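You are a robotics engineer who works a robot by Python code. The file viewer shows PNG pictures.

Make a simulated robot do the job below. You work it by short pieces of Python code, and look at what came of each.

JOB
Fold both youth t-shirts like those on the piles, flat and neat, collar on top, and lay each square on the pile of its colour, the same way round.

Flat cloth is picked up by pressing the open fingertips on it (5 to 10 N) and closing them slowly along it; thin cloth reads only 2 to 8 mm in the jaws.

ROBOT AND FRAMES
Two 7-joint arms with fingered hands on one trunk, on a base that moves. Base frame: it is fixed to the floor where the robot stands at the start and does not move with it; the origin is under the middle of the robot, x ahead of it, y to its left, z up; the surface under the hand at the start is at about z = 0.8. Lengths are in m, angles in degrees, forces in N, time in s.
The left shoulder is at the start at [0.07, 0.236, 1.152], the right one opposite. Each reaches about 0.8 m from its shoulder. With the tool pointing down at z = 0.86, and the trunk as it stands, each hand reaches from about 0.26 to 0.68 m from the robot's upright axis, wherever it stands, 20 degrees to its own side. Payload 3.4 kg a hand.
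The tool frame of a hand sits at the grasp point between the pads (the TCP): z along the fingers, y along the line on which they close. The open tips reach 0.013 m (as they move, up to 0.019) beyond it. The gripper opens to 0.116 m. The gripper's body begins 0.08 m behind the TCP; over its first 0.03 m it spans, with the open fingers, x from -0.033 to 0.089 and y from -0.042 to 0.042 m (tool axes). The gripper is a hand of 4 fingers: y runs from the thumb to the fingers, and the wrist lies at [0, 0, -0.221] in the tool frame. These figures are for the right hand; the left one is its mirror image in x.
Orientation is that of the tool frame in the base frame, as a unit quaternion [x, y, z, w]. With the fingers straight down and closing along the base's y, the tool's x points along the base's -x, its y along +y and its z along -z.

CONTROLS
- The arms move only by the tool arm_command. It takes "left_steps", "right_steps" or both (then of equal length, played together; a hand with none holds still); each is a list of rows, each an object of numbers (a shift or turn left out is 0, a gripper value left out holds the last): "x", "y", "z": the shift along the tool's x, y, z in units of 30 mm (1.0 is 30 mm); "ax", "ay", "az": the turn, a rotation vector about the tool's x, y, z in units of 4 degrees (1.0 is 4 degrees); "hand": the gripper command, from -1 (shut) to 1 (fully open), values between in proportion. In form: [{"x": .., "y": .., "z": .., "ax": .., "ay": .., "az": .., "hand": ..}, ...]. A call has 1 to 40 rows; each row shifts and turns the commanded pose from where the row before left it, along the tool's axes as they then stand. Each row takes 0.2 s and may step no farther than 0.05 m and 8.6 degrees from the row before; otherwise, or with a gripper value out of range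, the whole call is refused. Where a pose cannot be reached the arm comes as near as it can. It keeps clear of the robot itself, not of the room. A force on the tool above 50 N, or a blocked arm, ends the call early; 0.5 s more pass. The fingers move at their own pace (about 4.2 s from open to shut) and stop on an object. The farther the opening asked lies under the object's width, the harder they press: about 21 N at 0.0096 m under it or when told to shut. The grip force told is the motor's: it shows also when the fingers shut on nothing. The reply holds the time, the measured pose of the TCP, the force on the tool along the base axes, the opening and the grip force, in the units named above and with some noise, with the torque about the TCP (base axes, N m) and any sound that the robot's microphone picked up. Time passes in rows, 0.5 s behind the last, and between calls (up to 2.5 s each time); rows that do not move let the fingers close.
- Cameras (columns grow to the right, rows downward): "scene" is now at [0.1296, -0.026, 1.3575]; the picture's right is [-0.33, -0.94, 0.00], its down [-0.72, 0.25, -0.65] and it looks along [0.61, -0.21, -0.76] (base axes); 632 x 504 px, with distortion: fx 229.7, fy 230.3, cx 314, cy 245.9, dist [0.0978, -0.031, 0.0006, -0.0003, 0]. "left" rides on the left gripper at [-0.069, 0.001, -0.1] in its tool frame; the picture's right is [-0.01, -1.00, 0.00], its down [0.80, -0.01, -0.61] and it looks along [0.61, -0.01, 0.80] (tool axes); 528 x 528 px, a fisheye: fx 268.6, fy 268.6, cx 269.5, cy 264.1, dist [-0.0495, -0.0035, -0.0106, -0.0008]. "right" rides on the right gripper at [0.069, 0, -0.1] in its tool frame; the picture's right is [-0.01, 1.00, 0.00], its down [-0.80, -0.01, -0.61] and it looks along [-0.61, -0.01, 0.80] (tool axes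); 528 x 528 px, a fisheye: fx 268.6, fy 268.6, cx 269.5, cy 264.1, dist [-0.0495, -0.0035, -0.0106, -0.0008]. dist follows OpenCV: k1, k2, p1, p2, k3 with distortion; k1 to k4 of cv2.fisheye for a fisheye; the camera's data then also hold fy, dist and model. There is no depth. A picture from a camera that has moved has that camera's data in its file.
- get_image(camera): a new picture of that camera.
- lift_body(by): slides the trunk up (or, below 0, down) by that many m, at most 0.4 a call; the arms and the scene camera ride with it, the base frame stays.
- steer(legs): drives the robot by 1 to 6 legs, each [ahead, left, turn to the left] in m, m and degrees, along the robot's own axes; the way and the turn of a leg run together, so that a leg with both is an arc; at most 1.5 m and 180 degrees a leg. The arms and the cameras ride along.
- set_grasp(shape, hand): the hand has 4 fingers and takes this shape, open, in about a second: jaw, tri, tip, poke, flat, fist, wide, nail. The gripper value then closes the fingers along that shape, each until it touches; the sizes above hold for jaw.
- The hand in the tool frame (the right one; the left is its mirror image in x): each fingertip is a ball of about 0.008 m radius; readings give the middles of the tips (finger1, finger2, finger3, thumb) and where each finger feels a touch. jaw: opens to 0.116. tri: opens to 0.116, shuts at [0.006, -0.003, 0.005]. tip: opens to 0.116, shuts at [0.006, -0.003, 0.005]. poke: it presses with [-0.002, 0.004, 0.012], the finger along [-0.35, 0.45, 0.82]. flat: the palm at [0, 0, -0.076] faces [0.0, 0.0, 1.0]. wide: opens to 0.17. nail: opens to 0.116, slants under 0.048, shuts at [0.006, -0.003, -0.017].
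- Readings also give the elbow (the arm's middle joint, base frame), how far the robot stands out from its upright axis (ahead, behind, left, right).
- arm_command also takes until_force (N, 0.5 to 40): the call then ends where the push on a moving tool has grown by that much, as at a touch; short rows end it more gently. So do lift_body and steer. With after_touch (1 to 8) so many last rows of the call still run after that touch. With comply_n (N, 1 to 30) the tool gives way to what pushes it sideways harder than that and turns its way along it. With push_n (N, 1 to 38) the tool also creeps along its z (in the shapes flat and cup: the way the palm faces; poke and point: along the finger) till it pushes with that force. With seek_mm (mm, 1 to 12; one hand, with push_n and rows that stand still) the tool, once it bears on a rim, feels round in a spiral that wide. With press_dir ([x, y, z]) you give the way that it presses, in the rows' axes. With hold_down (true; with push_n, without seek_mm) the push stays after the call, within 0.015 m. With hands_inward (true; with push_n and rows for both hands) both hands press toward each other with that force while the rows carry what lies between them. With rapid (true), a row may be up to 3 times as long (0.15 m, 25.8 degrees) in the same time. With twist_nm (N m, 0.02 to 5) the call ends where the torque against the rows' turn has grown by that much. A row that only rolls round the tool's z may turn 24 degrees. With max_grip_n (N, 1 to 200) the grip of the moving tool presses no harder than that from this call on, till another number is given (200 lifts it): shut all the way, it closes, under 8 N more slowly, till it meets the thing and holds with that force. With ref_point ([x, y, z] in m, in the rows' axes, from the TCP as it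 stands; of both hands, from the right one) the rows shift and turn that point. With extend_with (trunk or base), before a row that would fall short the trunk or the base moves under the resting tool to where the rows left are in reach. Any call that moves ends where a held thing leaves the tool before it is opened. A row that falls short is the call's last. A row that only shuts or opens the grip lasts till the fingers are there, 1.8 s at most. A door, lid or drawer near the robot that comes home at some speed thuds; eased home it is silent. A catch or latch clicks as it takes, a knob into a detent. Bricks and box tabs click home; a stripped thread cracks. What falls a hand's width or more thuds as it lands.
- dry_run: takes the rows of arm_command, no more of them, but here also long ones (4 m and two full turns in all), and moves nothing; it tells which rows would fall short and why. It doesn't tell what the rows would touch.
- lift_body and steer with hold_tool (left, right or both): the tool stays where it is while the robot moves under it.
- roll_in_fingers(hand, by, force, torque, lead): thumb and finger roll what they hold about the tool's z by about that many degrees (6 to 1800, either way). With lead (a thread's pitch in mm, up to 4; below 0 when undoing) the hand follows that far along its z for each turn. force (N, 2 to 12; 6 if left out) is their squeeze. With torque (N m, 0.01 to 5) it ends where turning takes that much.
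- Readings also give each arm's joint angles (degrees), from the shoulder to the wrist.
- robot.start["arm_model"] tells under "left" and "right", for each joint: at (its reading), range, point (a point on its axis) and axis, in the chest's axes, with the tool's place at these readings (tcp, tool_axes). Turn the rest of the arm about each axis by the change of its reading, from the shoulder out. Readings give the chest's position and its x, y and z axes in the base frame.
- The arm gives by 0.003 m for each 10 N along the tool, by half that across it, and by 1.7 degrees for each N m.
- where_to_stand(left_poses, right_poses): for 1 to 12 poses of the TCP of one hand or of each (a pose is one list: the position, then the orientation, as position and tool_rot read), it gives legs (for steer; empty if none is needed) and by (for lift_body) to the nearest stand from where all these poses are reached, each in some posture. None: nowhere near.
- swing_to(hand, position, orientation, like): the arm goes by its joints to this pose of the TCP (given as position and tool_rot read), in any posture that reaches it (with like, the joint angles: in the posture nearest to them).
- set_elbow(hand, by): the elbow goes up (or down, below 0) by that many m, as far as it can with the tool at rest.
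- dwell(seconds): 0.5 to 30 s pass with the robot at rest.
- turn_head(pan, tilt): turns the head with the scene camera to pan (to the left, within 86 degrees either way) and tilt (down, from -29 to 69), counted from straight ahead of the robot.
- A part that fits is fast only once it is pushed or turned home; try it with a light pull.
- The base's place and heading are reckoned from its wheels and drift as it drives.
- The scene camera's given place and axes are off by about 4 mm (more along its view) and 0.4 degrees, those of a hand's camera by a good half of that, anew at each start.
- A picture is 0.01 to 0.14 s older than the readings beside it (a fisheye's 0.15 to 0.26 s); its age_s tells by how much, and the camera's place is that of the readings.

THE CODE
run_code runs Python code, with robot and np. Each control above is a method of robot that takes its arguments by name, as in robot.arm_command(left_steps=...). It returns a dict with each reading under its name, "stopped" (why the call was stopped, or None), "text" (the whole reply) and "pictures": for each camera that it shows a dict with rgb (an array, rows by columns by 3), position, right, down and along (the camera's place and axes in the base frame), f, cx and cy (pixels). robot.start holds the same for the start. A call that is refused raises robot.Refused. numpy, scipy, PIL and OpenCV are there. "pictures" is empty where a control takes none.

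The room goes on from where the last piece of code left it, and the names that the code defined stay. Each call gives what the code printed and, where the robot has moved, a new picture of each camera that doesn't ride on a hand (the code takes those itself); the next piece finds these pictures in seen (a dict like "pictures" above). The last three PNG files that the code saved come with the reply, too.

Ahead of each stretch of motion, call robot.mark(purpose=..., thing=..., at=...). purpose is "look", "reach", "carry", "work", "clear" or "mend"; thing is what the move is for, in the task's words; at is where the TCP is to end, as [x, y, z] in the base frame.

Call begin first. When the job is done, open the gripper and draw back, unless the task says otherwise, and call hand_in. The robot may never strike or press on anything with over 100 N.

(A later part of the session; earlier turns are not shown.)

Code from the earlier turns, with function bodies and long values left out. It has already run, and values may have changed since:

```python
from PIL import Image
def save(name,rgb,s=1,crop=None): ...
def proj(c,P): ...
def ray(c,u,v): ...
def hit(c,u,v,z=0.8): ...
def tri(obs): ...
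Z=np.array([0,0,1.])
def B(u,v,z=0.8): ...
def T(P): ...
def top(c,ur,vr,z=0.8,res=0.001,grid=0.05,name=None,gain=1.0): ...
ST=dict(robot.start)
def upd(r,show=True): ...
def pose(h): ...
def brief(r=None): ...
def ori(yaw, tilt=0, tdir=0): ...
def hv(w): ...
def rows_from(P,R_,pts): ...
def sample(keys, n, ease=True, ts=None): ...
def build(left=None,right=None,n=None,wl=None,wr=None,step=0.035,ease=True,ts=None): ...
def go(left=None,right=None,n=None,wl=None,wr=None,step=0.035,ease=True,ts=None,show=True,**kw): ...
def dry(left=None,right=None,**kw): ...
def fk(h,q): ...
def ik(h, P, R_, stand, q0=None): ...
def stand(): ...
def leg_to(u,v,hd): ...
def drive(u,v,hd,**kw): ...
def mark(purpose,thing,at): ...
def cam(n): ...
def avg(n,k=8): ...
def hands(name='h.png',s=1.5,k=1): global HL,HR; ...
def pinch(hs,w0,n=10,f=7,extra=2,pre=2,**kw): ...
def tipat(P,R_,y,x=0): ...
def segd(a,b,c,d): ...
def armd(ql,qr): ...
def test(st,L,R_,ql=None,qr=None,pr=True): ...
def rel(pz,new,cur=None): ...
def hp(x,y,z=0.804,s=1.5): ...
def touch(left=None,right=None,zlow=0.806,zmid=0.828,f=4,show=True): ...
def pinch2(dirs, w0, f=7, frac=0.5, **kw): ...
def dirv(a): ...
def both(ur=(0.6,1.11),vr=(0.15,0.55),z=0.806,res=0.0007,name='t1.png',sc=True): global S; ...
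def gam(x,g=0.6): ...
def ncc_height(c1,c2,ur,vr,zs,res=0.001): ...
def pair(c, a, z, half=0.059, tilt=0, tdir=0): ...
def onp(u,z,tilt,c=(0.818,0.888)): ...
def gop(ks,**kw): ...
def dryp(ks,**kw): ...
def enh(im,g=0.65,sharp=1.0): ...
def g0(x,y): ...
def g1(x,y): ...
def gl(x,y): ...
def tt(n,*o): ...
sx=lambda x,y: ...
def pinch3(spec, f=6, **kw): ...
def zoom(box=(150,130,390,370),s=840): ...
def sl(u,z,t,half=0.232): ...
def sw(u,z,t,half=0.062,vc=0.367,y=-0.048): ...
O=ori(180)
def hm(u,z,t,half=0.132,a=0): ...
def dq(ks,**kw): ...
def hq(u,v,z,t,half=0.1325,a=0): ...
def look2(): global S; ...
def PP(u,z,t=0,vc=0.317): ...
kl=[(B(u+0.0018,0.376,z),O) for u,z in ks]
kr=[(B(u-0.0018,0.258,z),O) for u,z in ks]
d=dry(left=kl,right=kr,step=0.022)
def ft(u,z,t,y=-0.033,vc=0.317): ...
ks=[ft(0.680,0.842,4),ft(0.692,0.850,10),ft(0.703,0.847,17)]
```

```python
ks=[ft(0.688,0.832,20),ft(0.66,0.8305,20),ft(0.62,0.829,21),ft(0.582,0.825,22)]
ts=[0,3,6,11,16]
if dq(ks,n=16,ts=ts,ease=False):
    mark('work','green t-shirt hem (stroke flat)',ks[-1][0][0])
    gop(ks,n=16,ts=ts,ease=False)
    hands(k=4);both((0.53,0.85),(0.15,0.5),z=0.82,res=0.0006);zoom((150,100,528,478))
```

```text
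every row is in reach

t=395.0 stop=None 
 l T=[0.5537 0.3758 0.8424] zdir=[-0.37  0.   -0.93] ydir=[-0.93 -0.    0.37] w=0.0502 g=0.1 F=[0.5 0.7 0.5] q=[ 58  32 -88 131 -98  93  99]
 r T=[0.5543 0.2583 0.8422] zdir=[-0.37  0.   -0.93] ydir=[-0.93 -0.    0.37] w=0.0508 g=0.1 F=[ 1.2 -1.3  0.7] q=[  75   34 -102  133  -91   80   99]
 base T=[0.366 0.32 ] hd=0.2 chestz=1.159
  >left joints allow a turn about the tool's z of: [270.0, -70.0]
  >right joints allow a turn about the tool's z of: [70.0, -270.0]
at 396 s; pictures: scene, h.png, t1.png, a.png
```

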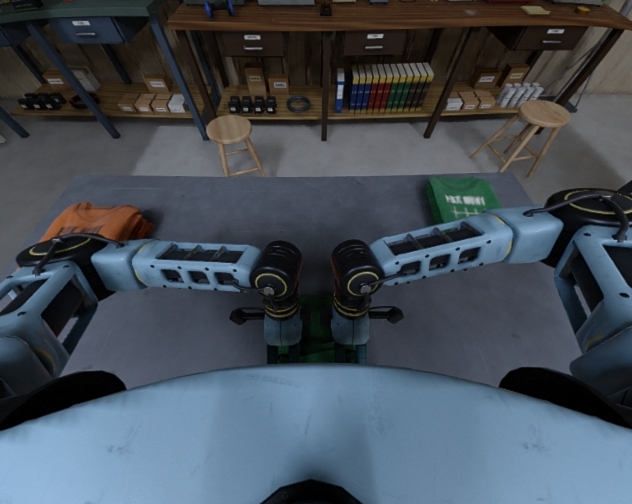

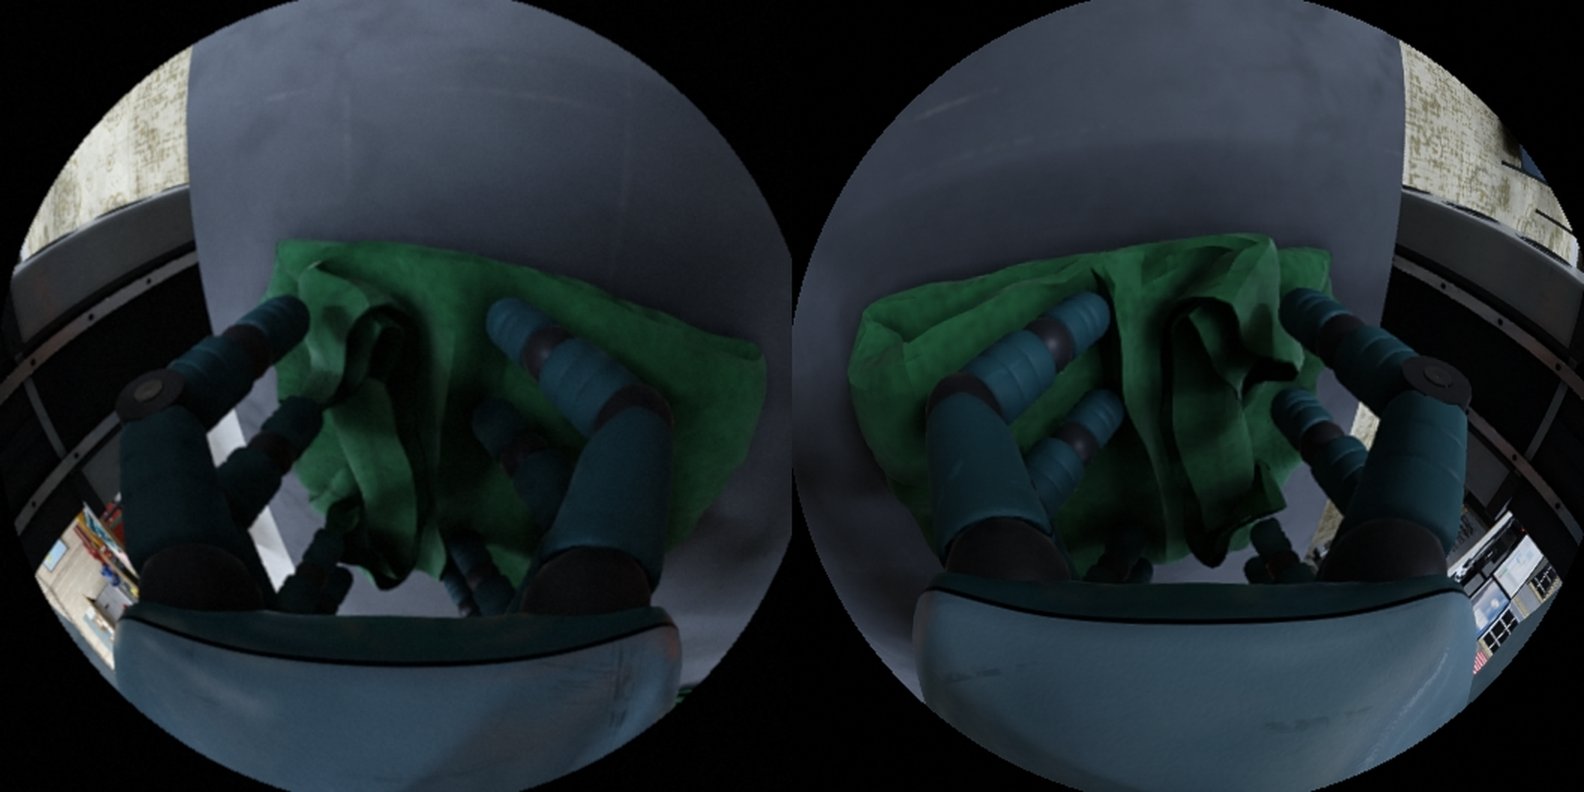

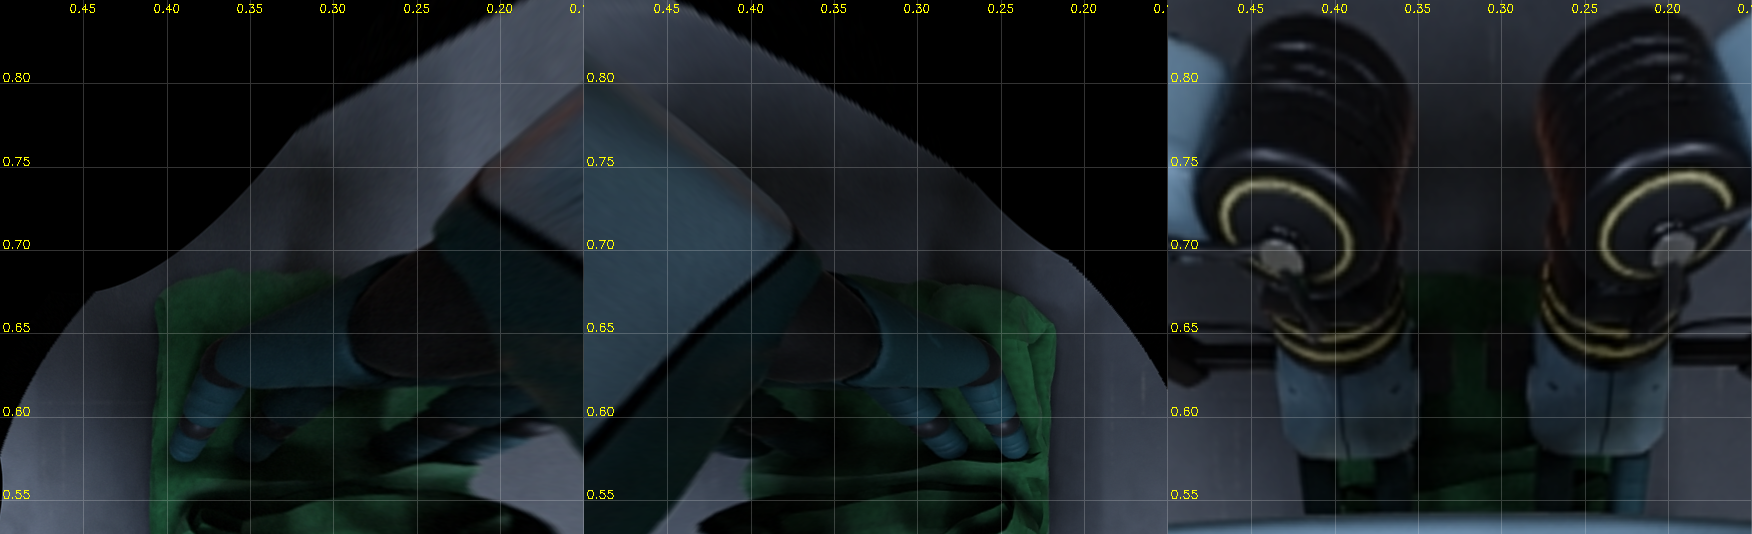

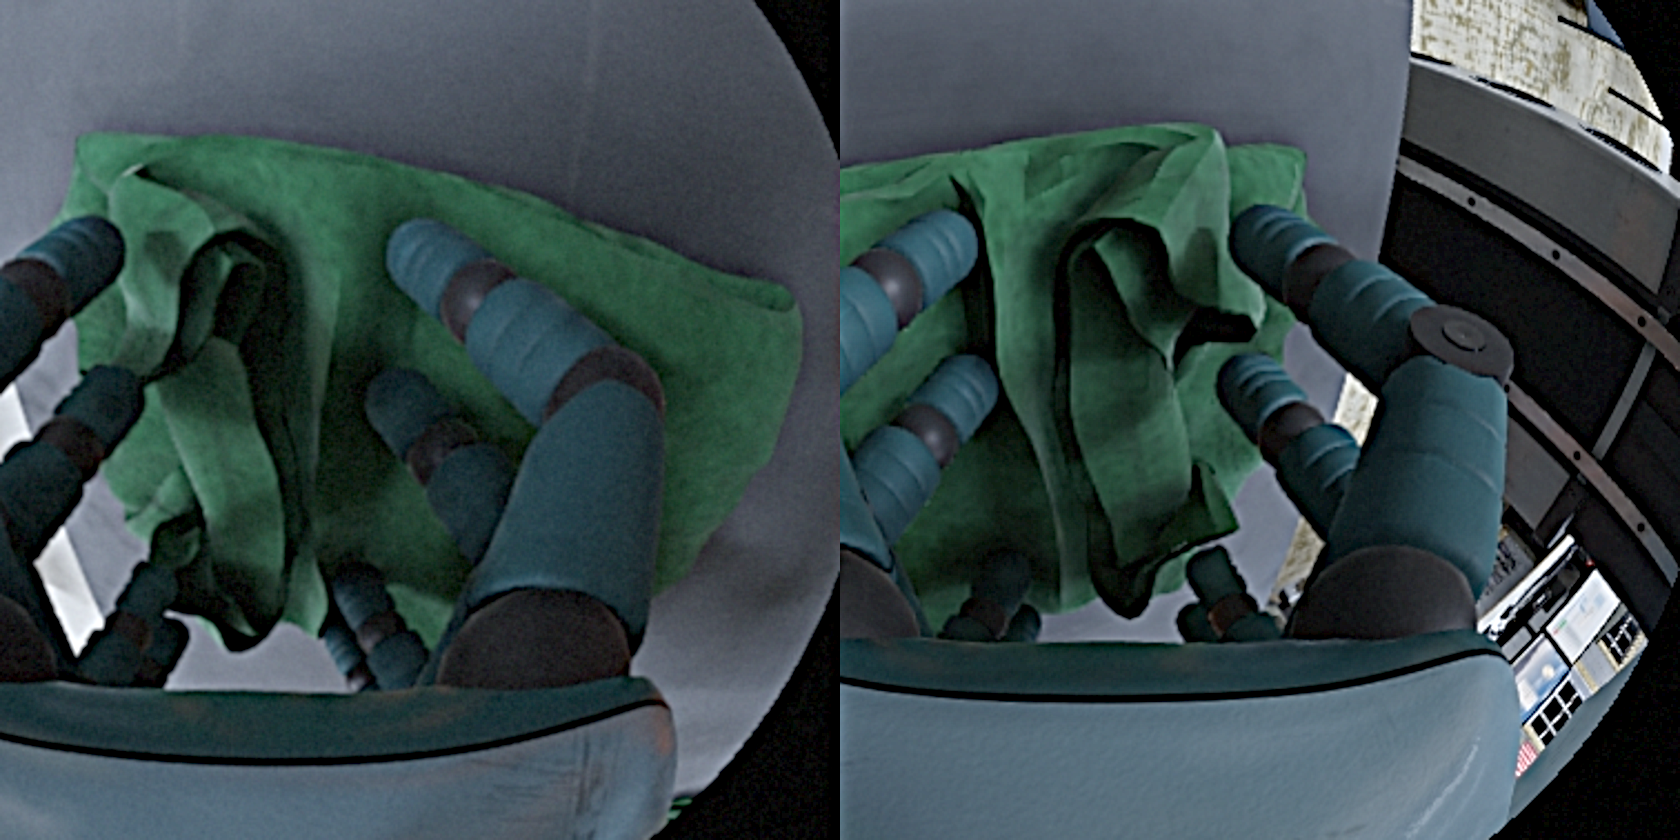

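```python
print(hp(277,240,0.81),hp(1330,250,0.81))
ks=[ft(0.682,0.8245,22)]
if dq(ks,step=0.016):
    mark('mend','folded green t-shirt',ks[-1][0][0])
    r=gop(ks,step=0.016,show=False);print(r['stopped'])
    b=build(*[[ft(0.686,0.845,21)[i],ft(0.70,0.862,18)[i],ft(0.70,0.862,18,y=-0.014)[i]] for i in(0,1)],n=9,ts=[0,3,5,9])
    for h in('left_steps','right_steps'): b[h][3]['hand']=hv(0.012)
    upd(robot.arm_command(**b))
    hands(k=4);both((0.53,0.85),(0.15,0.5),z=0.825,res=0.0006);zoom((100,100,440,440))
```

```text
[0.4855 0.4054 0.81  ] [0.4814 0.2335 0.81  ]
every row is in reach

None
t=402.7 stop=None 
 l T=[0.6889 0.3763 0.8708] zdir=[-0.31  0.   -0.95] ydir=[-0.95  0.    0.31] w=0.0119 g=0.0 F=[-0.4  0.6  0.4] q=[ 67  29 -80 111 -92  98  81]
 r T=[0.6881 0.2583 0.8706] zdir=[-0.31 -0.   -0.95] ydir=[-0.95  0.    0.31] w=0.0105 g=0.1 F=[-0.4 -1.1 -0.4] q=[ 81  32 -94 112 -83  87  80]
 base T=[0.366 0.32 ] hd=0.2 chestz=1.159
  >left joints allow a turn about the tool's z of: [250.0, -90.0]
  >right joints allow a turn about the tool's z of: [90.0, -250.0]
at 403 s; pictures: scene, h.png, t1.png, a.png
```

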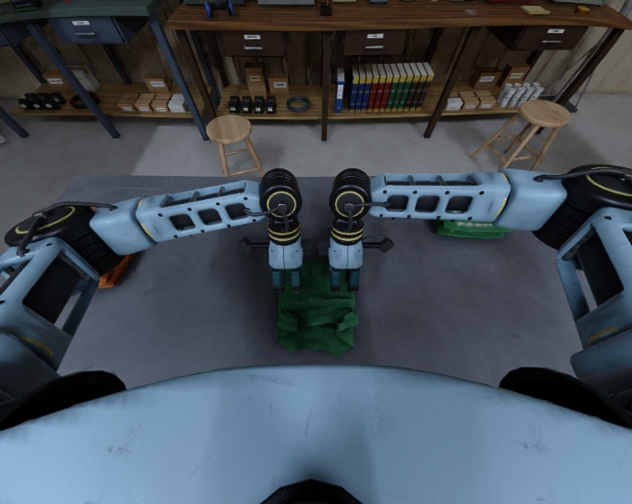

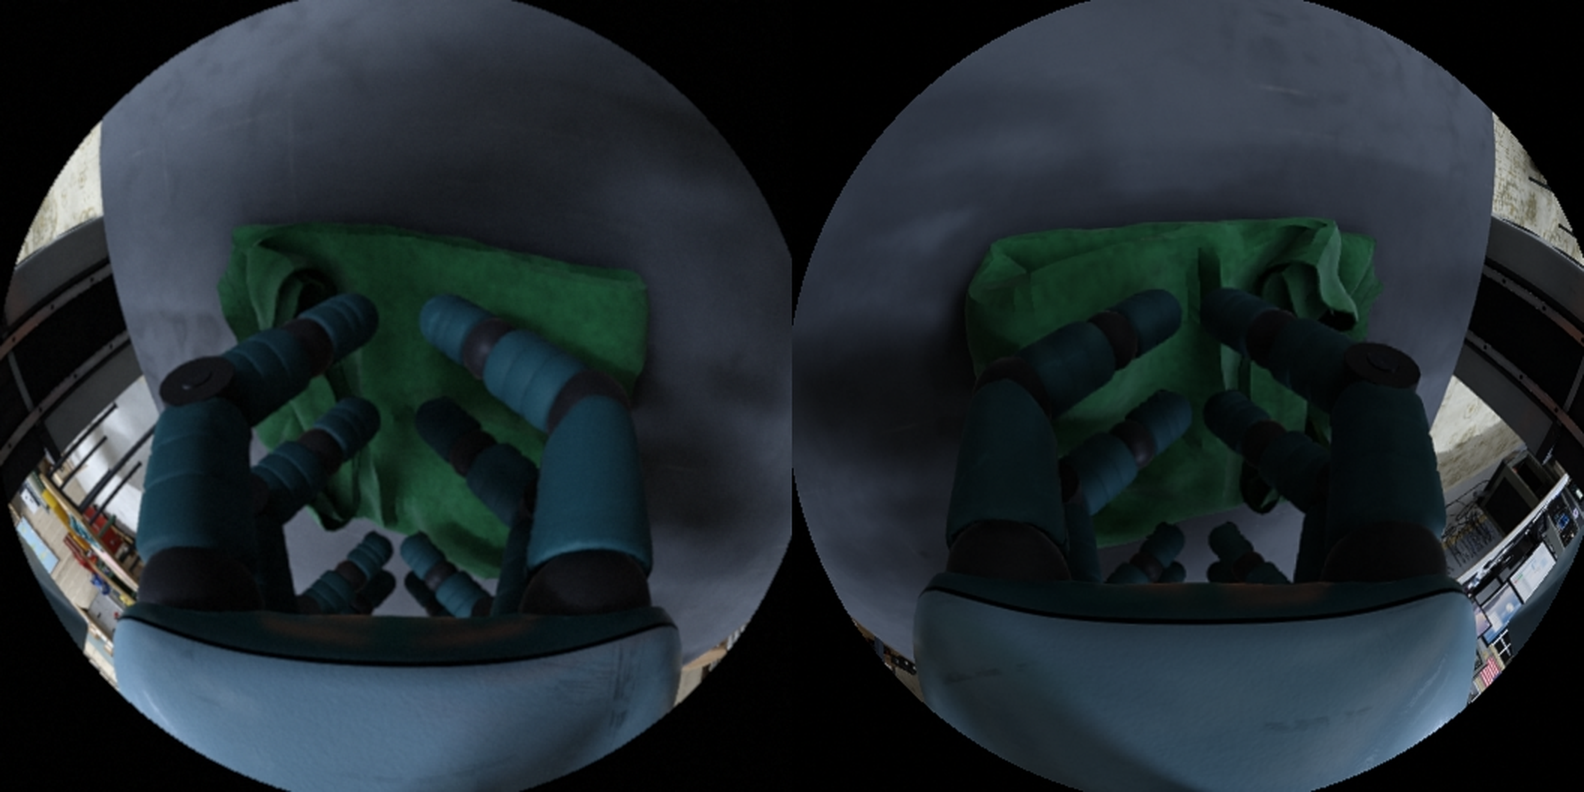

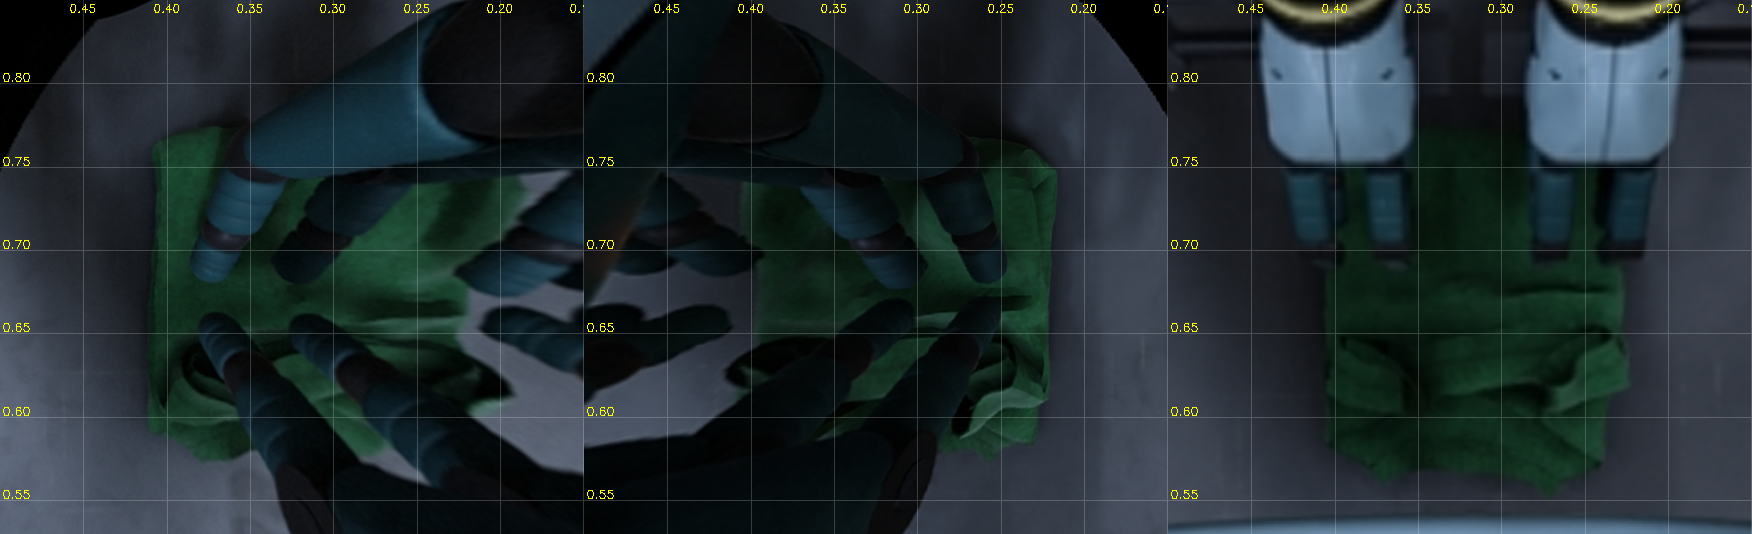

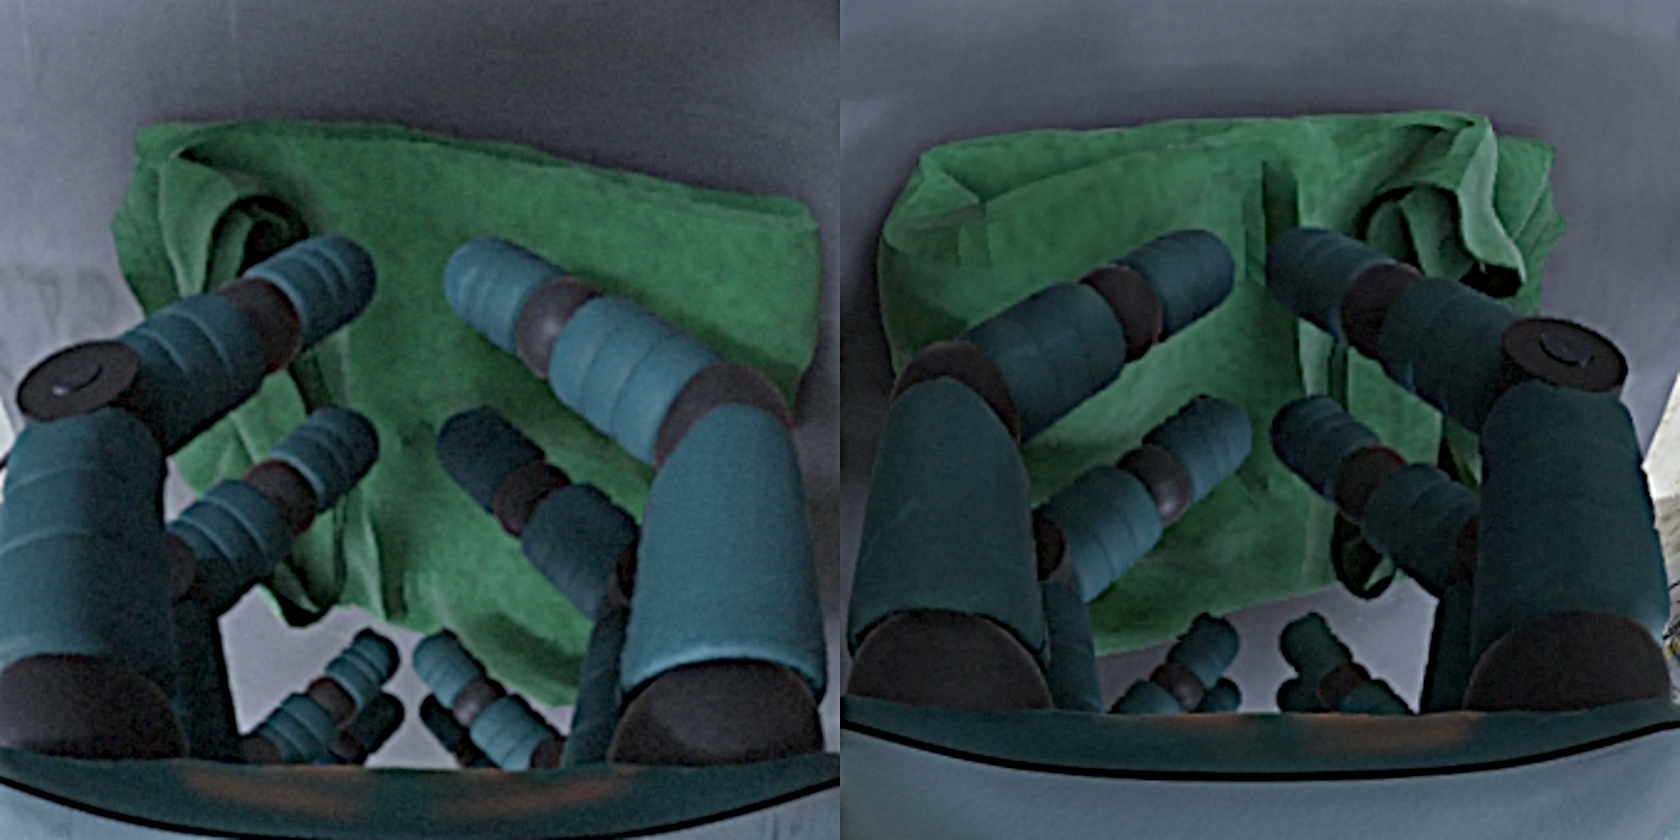

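```python
a,b=ft(0.693,0.842,19,y=-0.014);a2,b2=ft(0.693,0.816,19,y=-0.014)
mark('mend','green t-shirt hem (turn the curl flat)',B(0.635,0.376,0.83))
r=go(left=[a,a2],right=[b,b2],step=0.008,ease=False,until_force=3)
far={h:T(pose(h)[0]+pose(h)[1].apply([0,-0.014,0.005])) for h in('left','right')};print(far)
hands(k=2);zoom((100,100,440,440))
```

```text
t=405.5 stop=stopped in row 7 (right hand): the force on the tool changed by as much as was asked; the commanded pose now lies on the row's line, as far along as the tool got 
 l T=[0.6813 0.376  0.8282] zdir=[-0.32  0.   -0.95] ydir=[-0.95 -0.    0.32] w=0.0119 g=0.1 F=[0.1 0.7 2.1] q=[ 63  30 -84 109 -96  94  79]
 r T=[0.6816 0.2585 0.8285] zdir=[-0.33 -0.01 -0.95] ydir=[-0.95 -0.01  0.33] w=0.0135 g=0.0 F=[ 0.3 -1.3  2.3] q=[ 77  31 -98 110 -87  84  78]
 base T=[0.366 0.32 ] hd=0.2 chestz=1.159
  >left joints allow a turn about the tool's z of: [250.0, -90.0]
  >right joints allow a turn about the tool's z of: [90.0, -250.0]
  >stopped in row 7 (right hand): the force on the tool changed by as much as was asked; the commanded pose now lies on the row's line, as far along as the tool got
{'left': array([0.6929791 , 0.37608586, 0.81899235]), 'right': array([0.69324436, 0.2585354 , 0.81920642])}
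at 406 s; pictures: scene, h.png, a.png
```

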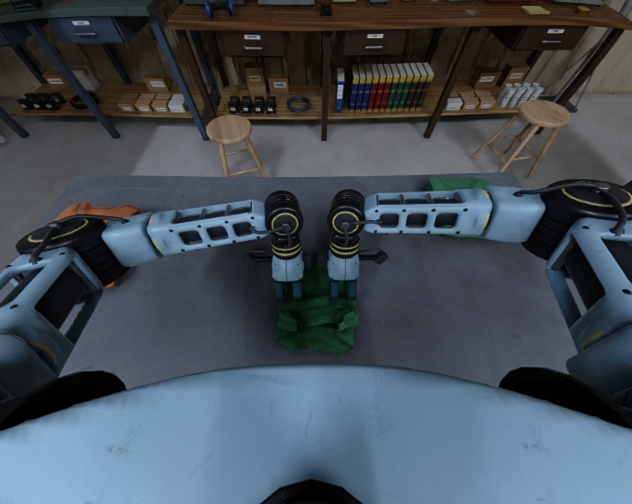

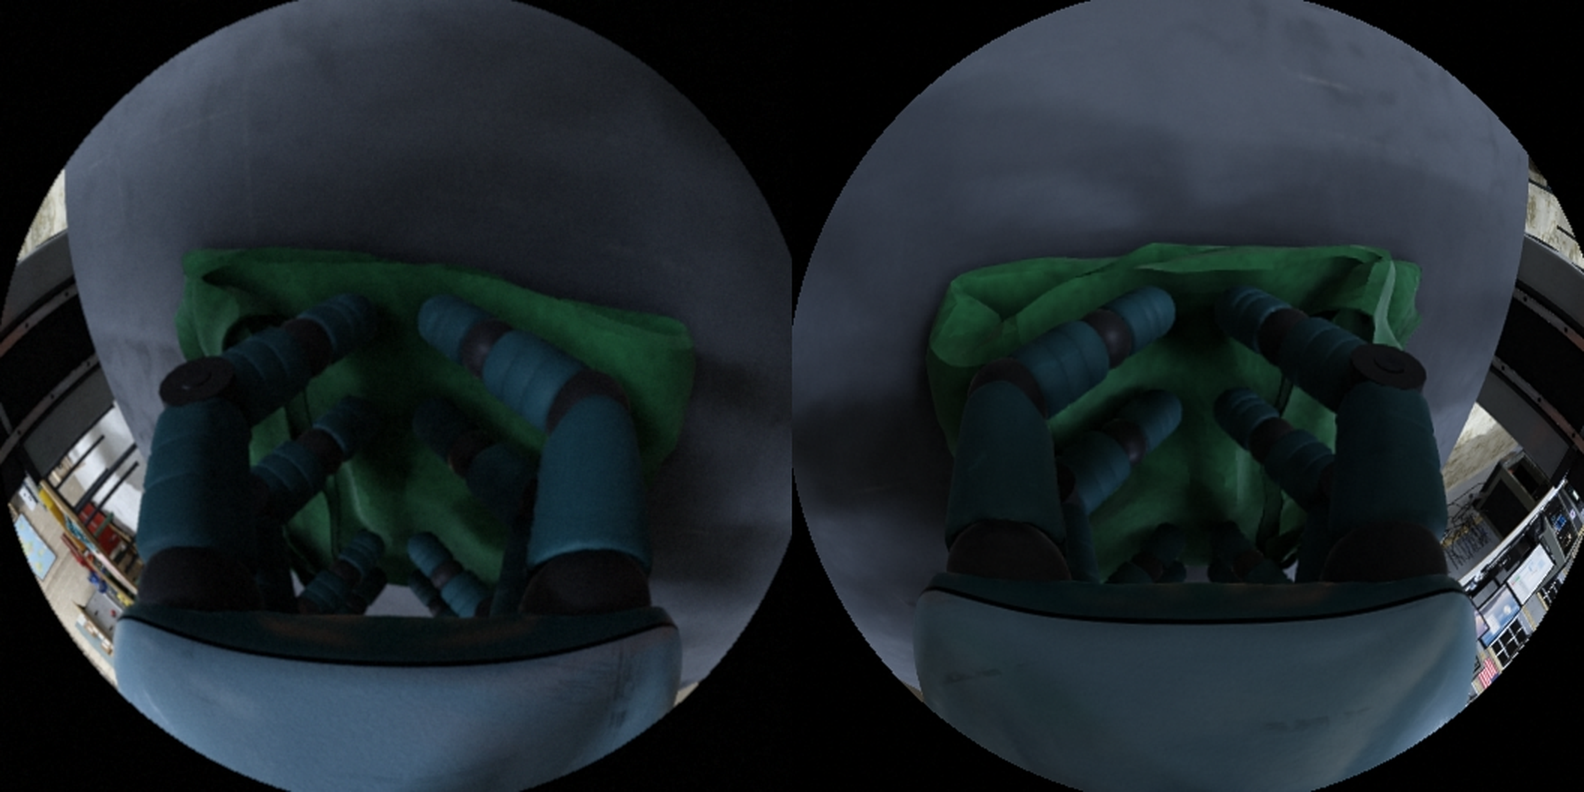

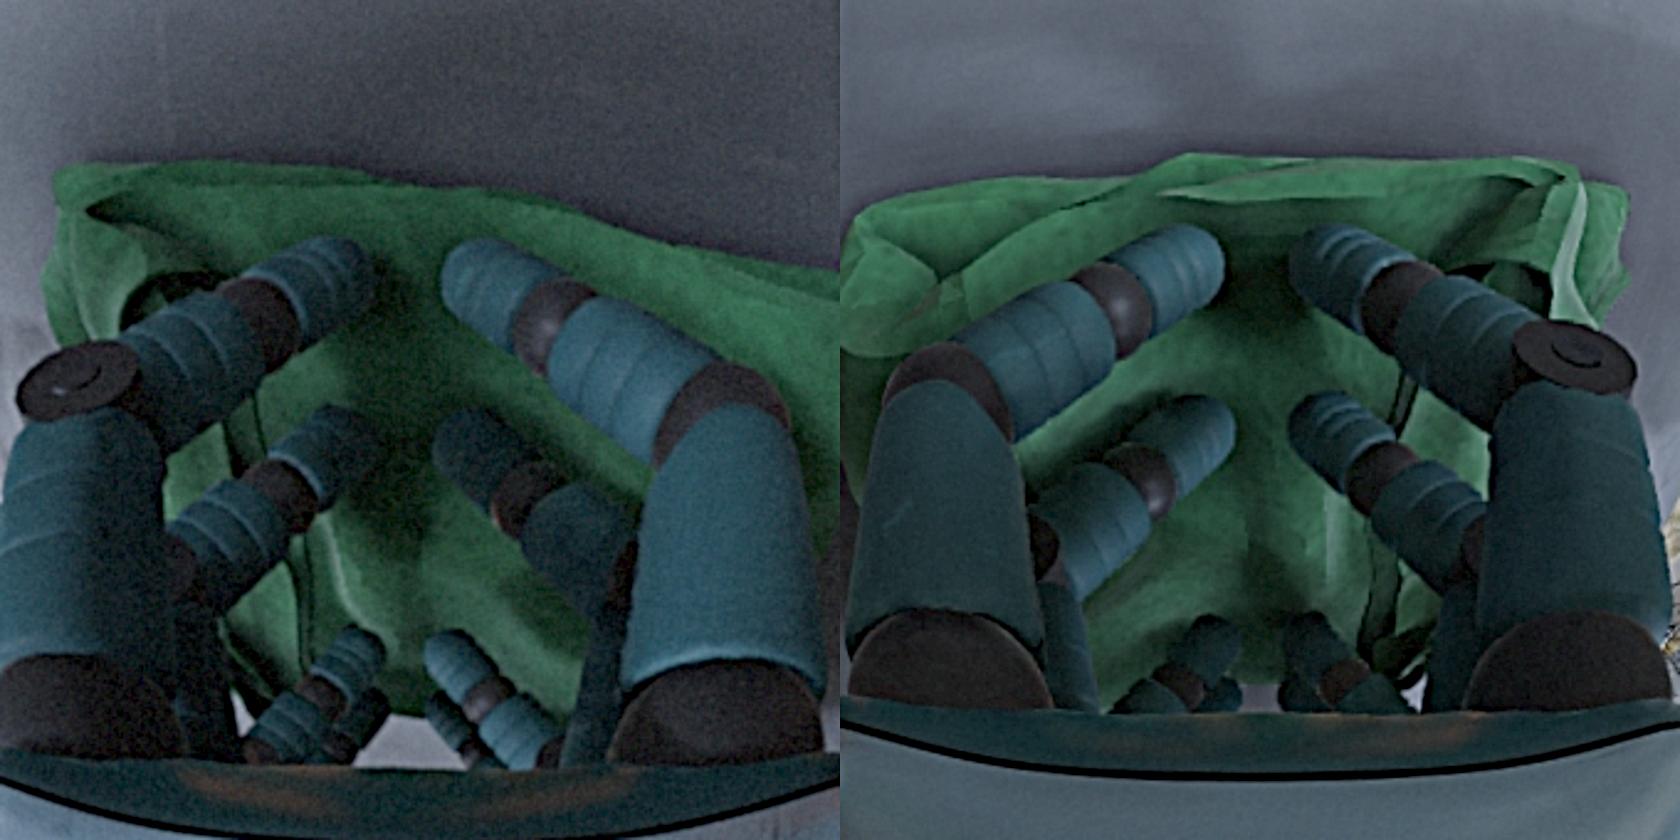

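```python
def spr(ws,dz,zf=0.819):
    out={}
    for h in('left','right'):
        F=B(far[h][0],far[h][1],zf);ps=[]
        for w,d_ in zip(ws,dz):
            t=np.degrees(np.arcsin(d_/(w+0.016)));ps.append(tipat(F,ori(180,t,180),-(w/2+0.008)))
        rw=rows_from(*pose(h),ps)
        for r_,w in zip(rw,ws): r_['hand']=hv(w)
        out[h+'_steps']=rw
    return out
ws=np.linspace(0.016,0.078,16);b=spr(ws,[0.009]*16)
t=robot.dry_run(**b)['text'];print(t[:200])
if 'every row' in t:
    upd(robot.arm_command(**b))
    hands(k=4);both((0.53,0.85),(0.15,0.5),z=0.825,res=0.0006);zoom((90,100,460,470))
```

```text
every row is in reach
left fingertips at the last pose, as now bent (base frame): [[0.73, 0.158, 0.825], [0.716, 0.122, 0.826], [0.742, 0.113, 0.822], [0.755, 0.148, 0.822]]
right fingertips at the la
t=409.6 stop=None 
 l T=[0.6472 0.3761 0.8286] zdir=[-0.1 -0.  -1. ] ydir=[-1.    0.01  0.1 ] w=0.0653 g=4.1 F=[0.8 0.3 2. ] q=[  63   33  -88  126 -111   92   93]
 r T=[0.647  0.258  0.8287] zdir=[-0.09  0.01 -1.  ] ydir=[-1.    0.    0.09] w=0.0767 g=8.3 F=[ 0.9 -1.1  1.4] q=[  78   34 -102  128 -104   81   96]
 base T=[0.366 0.32 ] hd=0.2 chestz=1.159
  >left joints allow a turn about the tool's z of: [270.0, -90.0]
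  >right joints allow a turn about the tool's z of: [80.0, -270.0]
at 410 s; pictures: scene, h.png, t1.png, a.png
```

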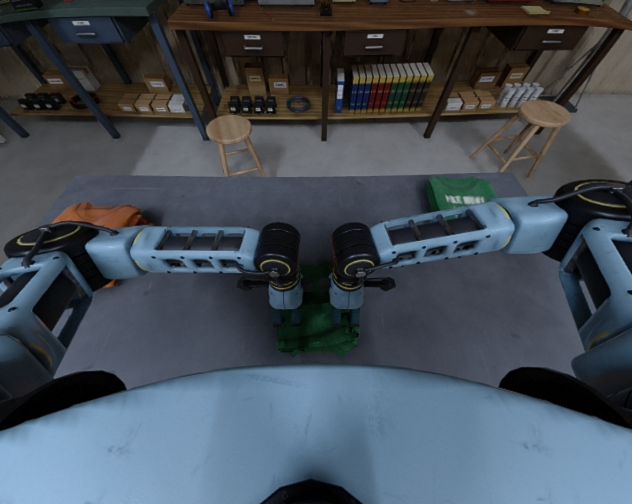

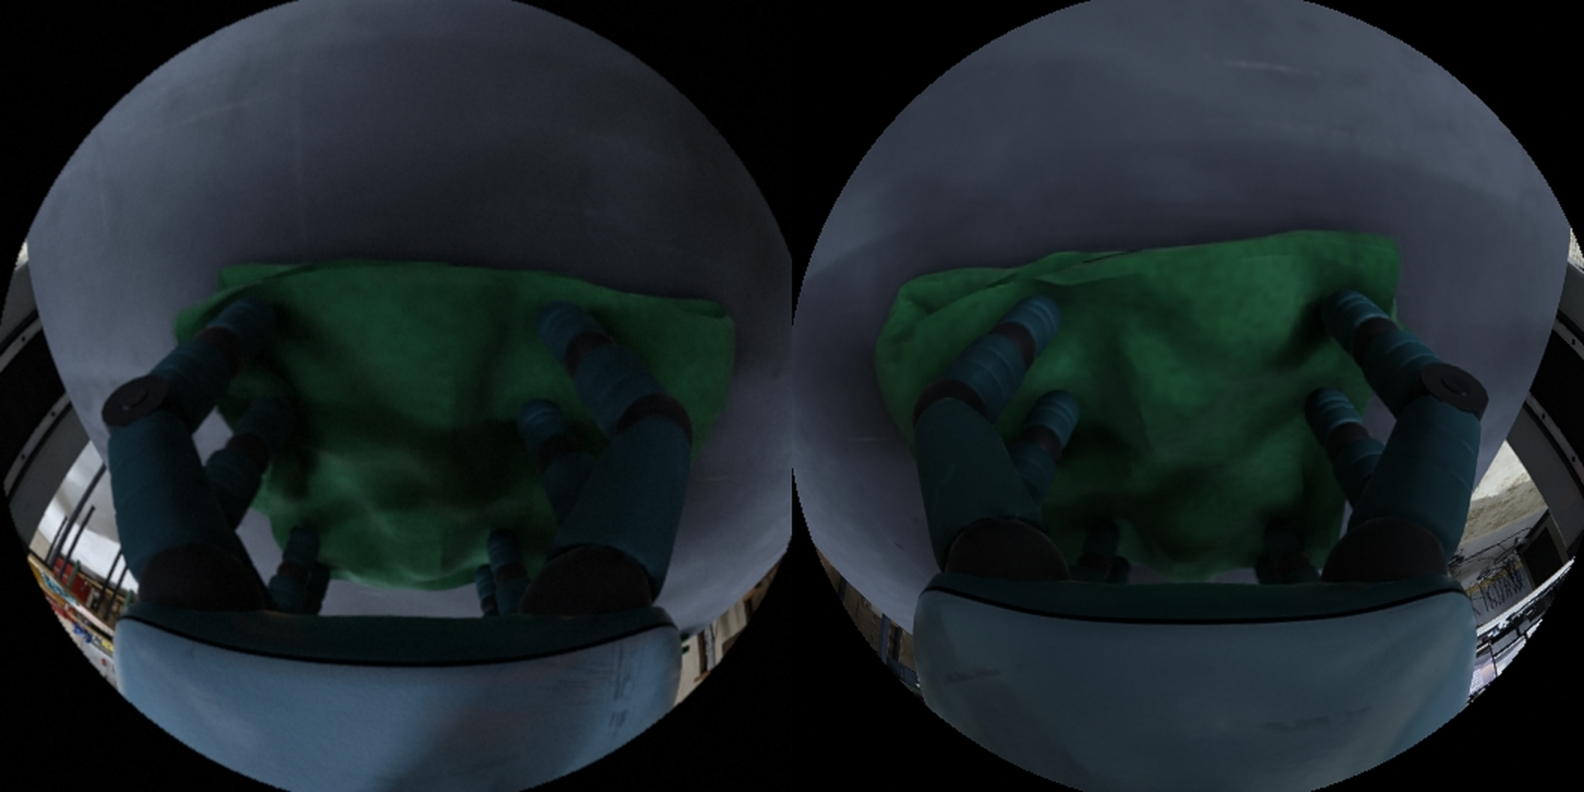

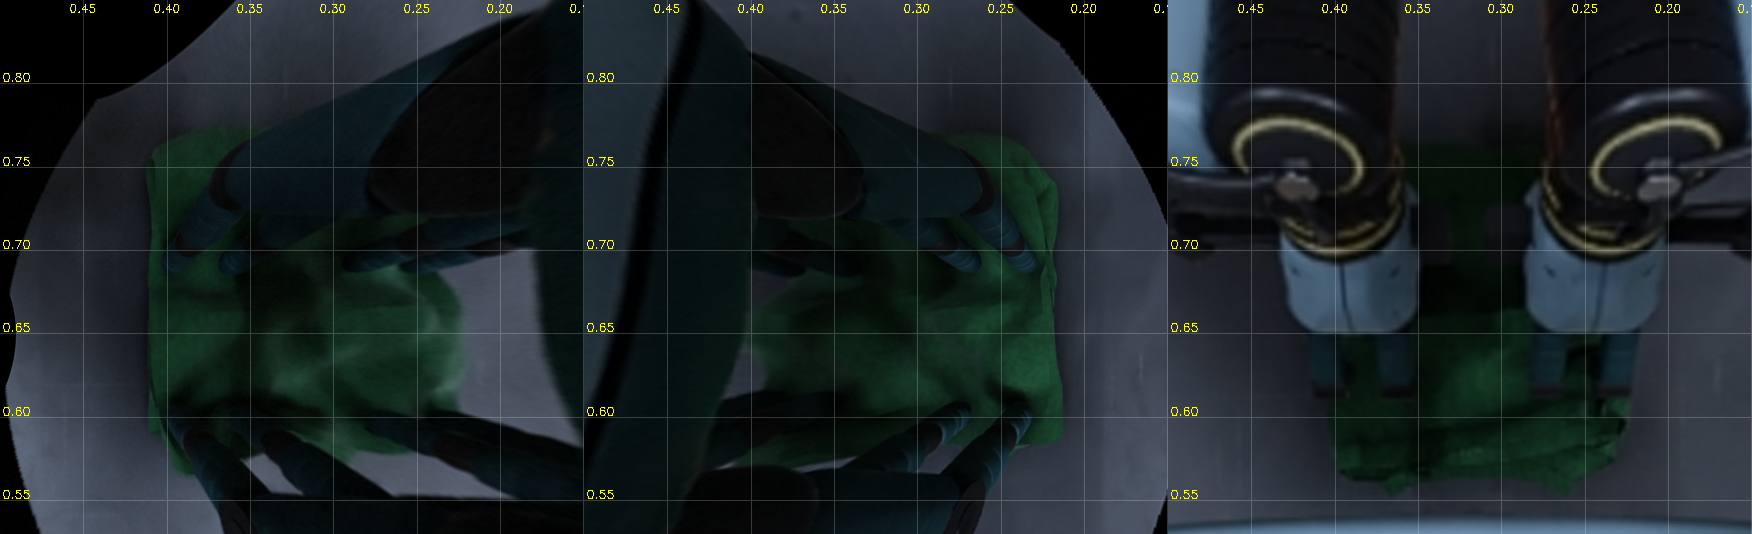

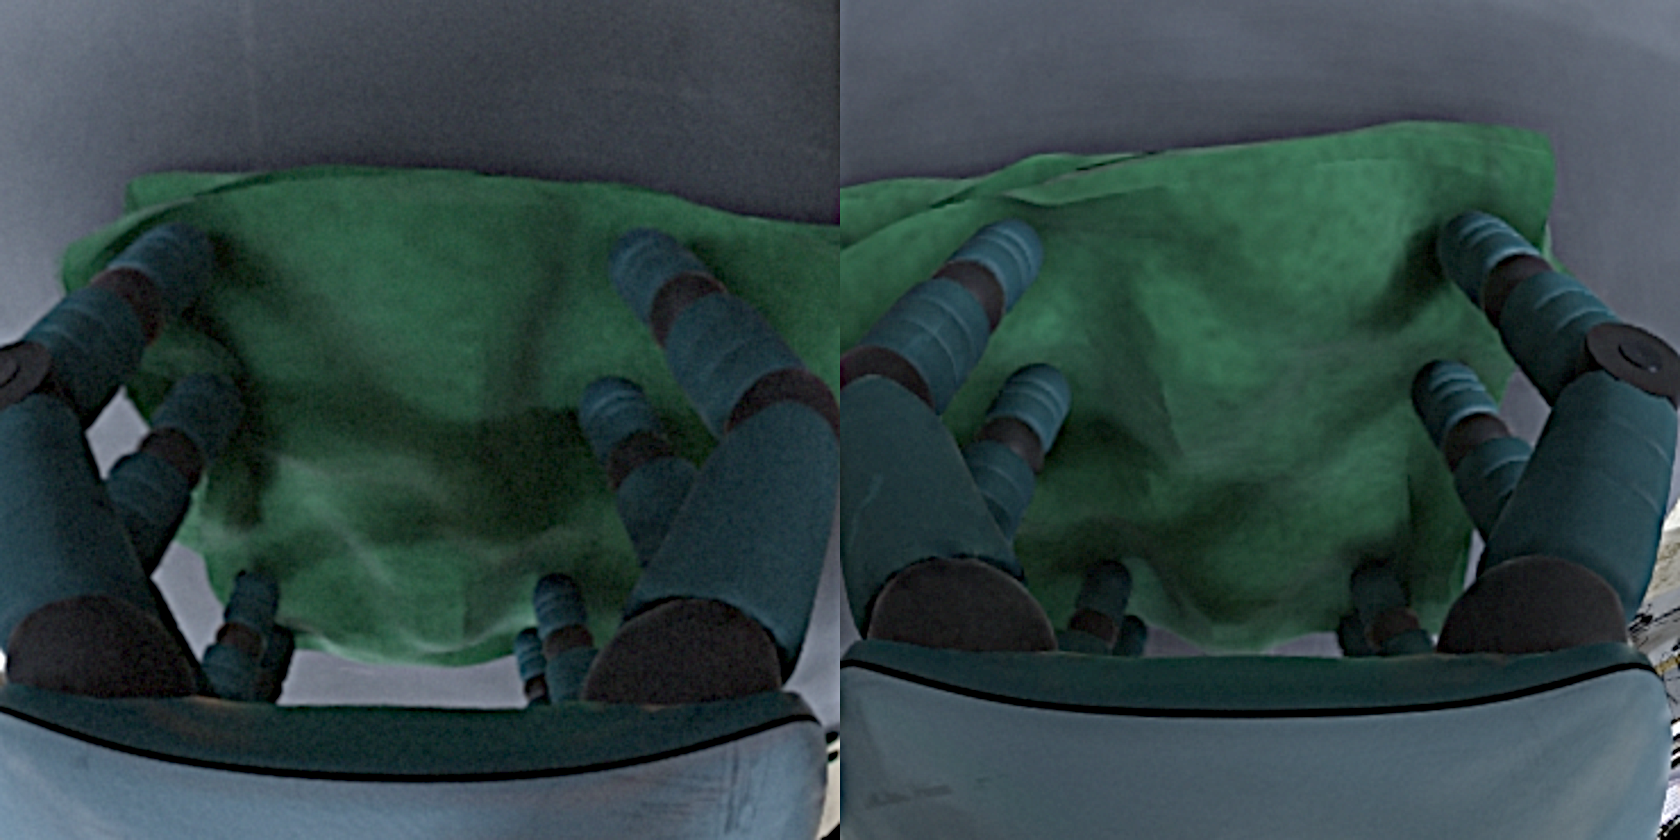

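```python
S=avg('scene',16)
Image.fromarray(enh(Image.fromarray(S['rgb']).crop((262,295,372,365)).resize((1540,980),Image.BICUBIC),g=0.55)).save('s.png')
print(ST['left_fingertips'],ST['right_fingertips'])
```

```text
[[-0.0186, 0.0358, 0.0053], [0.0191, 0.0347, 0.0053], [0.0197, -0.0415, 0.0052], [-0.019, -0.0431, 0.0056]] [[0.0192, 0.0435, 0.0046], [-0.0195, 0.0429, 0.0036], [-0.0185, -0.047, 0.0041], [0.0183, -0.0466, 0.0051]]
at 411 s; pictures: s.png
```

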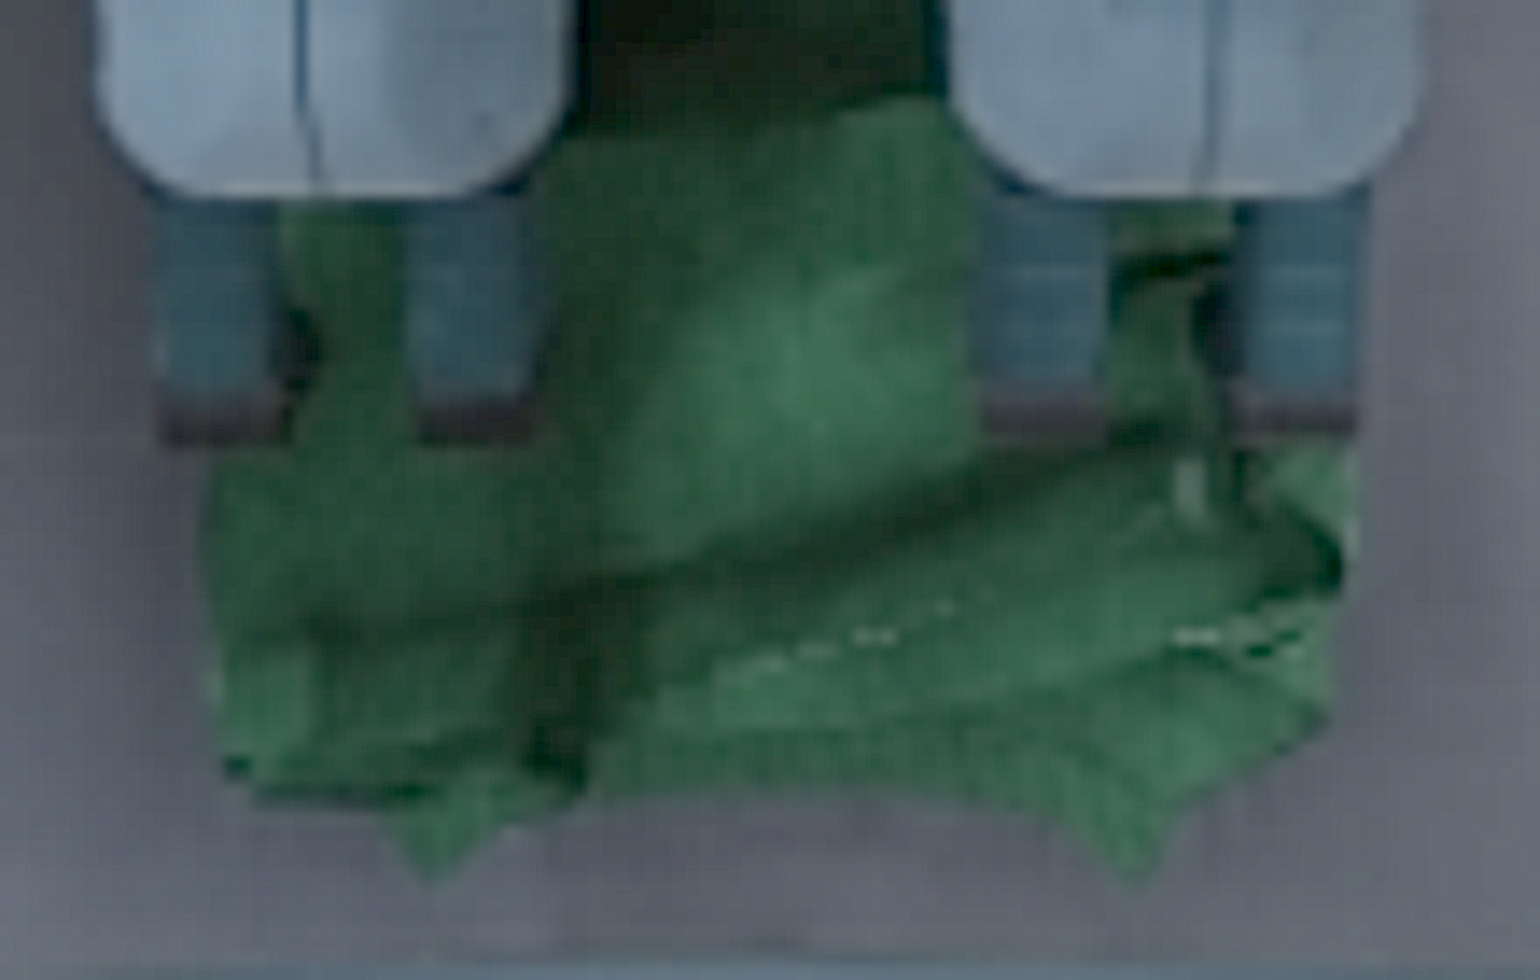

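```python
l0=pose('left');r0=pose('right')
kl=[(l0[0]+0.03*Z,l0[1]),(B(0.70,0.376,0.89),ori(180,7,180)),(B(0.765,0.376,0.885),ori(180,8,180))]
kr=[(r0[0]+0.03*Z,r0[1]),(B(0.70,0.258,0.89),ori(180,7,180)),(B(0.76,0.258,0.885),ori(180,8,180))]
b=build(kl,kr,n=13,ts=[0,4,8,13])
for h in('left_steps','right_steps'): b[h][5]['hand']=hv(0.036)
mark('reach','folded green t-shirt, fold edge',B(0.765,0.376,0.82))
r=upd(robot.arm_command(**b))
hands(k=4);both((0.53,0.85),(0.15,0.5),z=0.82,res=0.0006)
S=avg('scene',16)
Image.fromarray(enh(Image.fromarray(S['rgb']).crop((262,265,372,365)).resize((1100,1000),Image.BICUBIC),g=0.55)).save('s.png')
```

```text
t=414.3 stop=None 
 l T=[0.7644 0.3764 0.8844] zdir=[-0.14 -0.   -0.99] ydir=[-0.99 -0.    0.14] w=0.0348 g=0.0 F=[-0.6  0.3  0. ] q=[ 71  28 -79 104 -98  98  75]
 r T=[0.7595 0.258  0.8842] zdir=[-0.14 -0.   -0.99] ydir=[-0.99  0.    0.14] w=0.0356 g=0.2 F=[ 0.5 -1.4 -0.4] q=[ 83  30 -92 106 -90  88  76]
 base T=[0.366 0.32 ] hd=0.2 chestz=1.159
  >left joints allow a turn about the tool's z of: [240.0, -100.0]
  >right joints allow a turn about the tool's z of: [90.0, -240.0]
at 414 s; pictures: scene, h.png, t1.png, s.png
```

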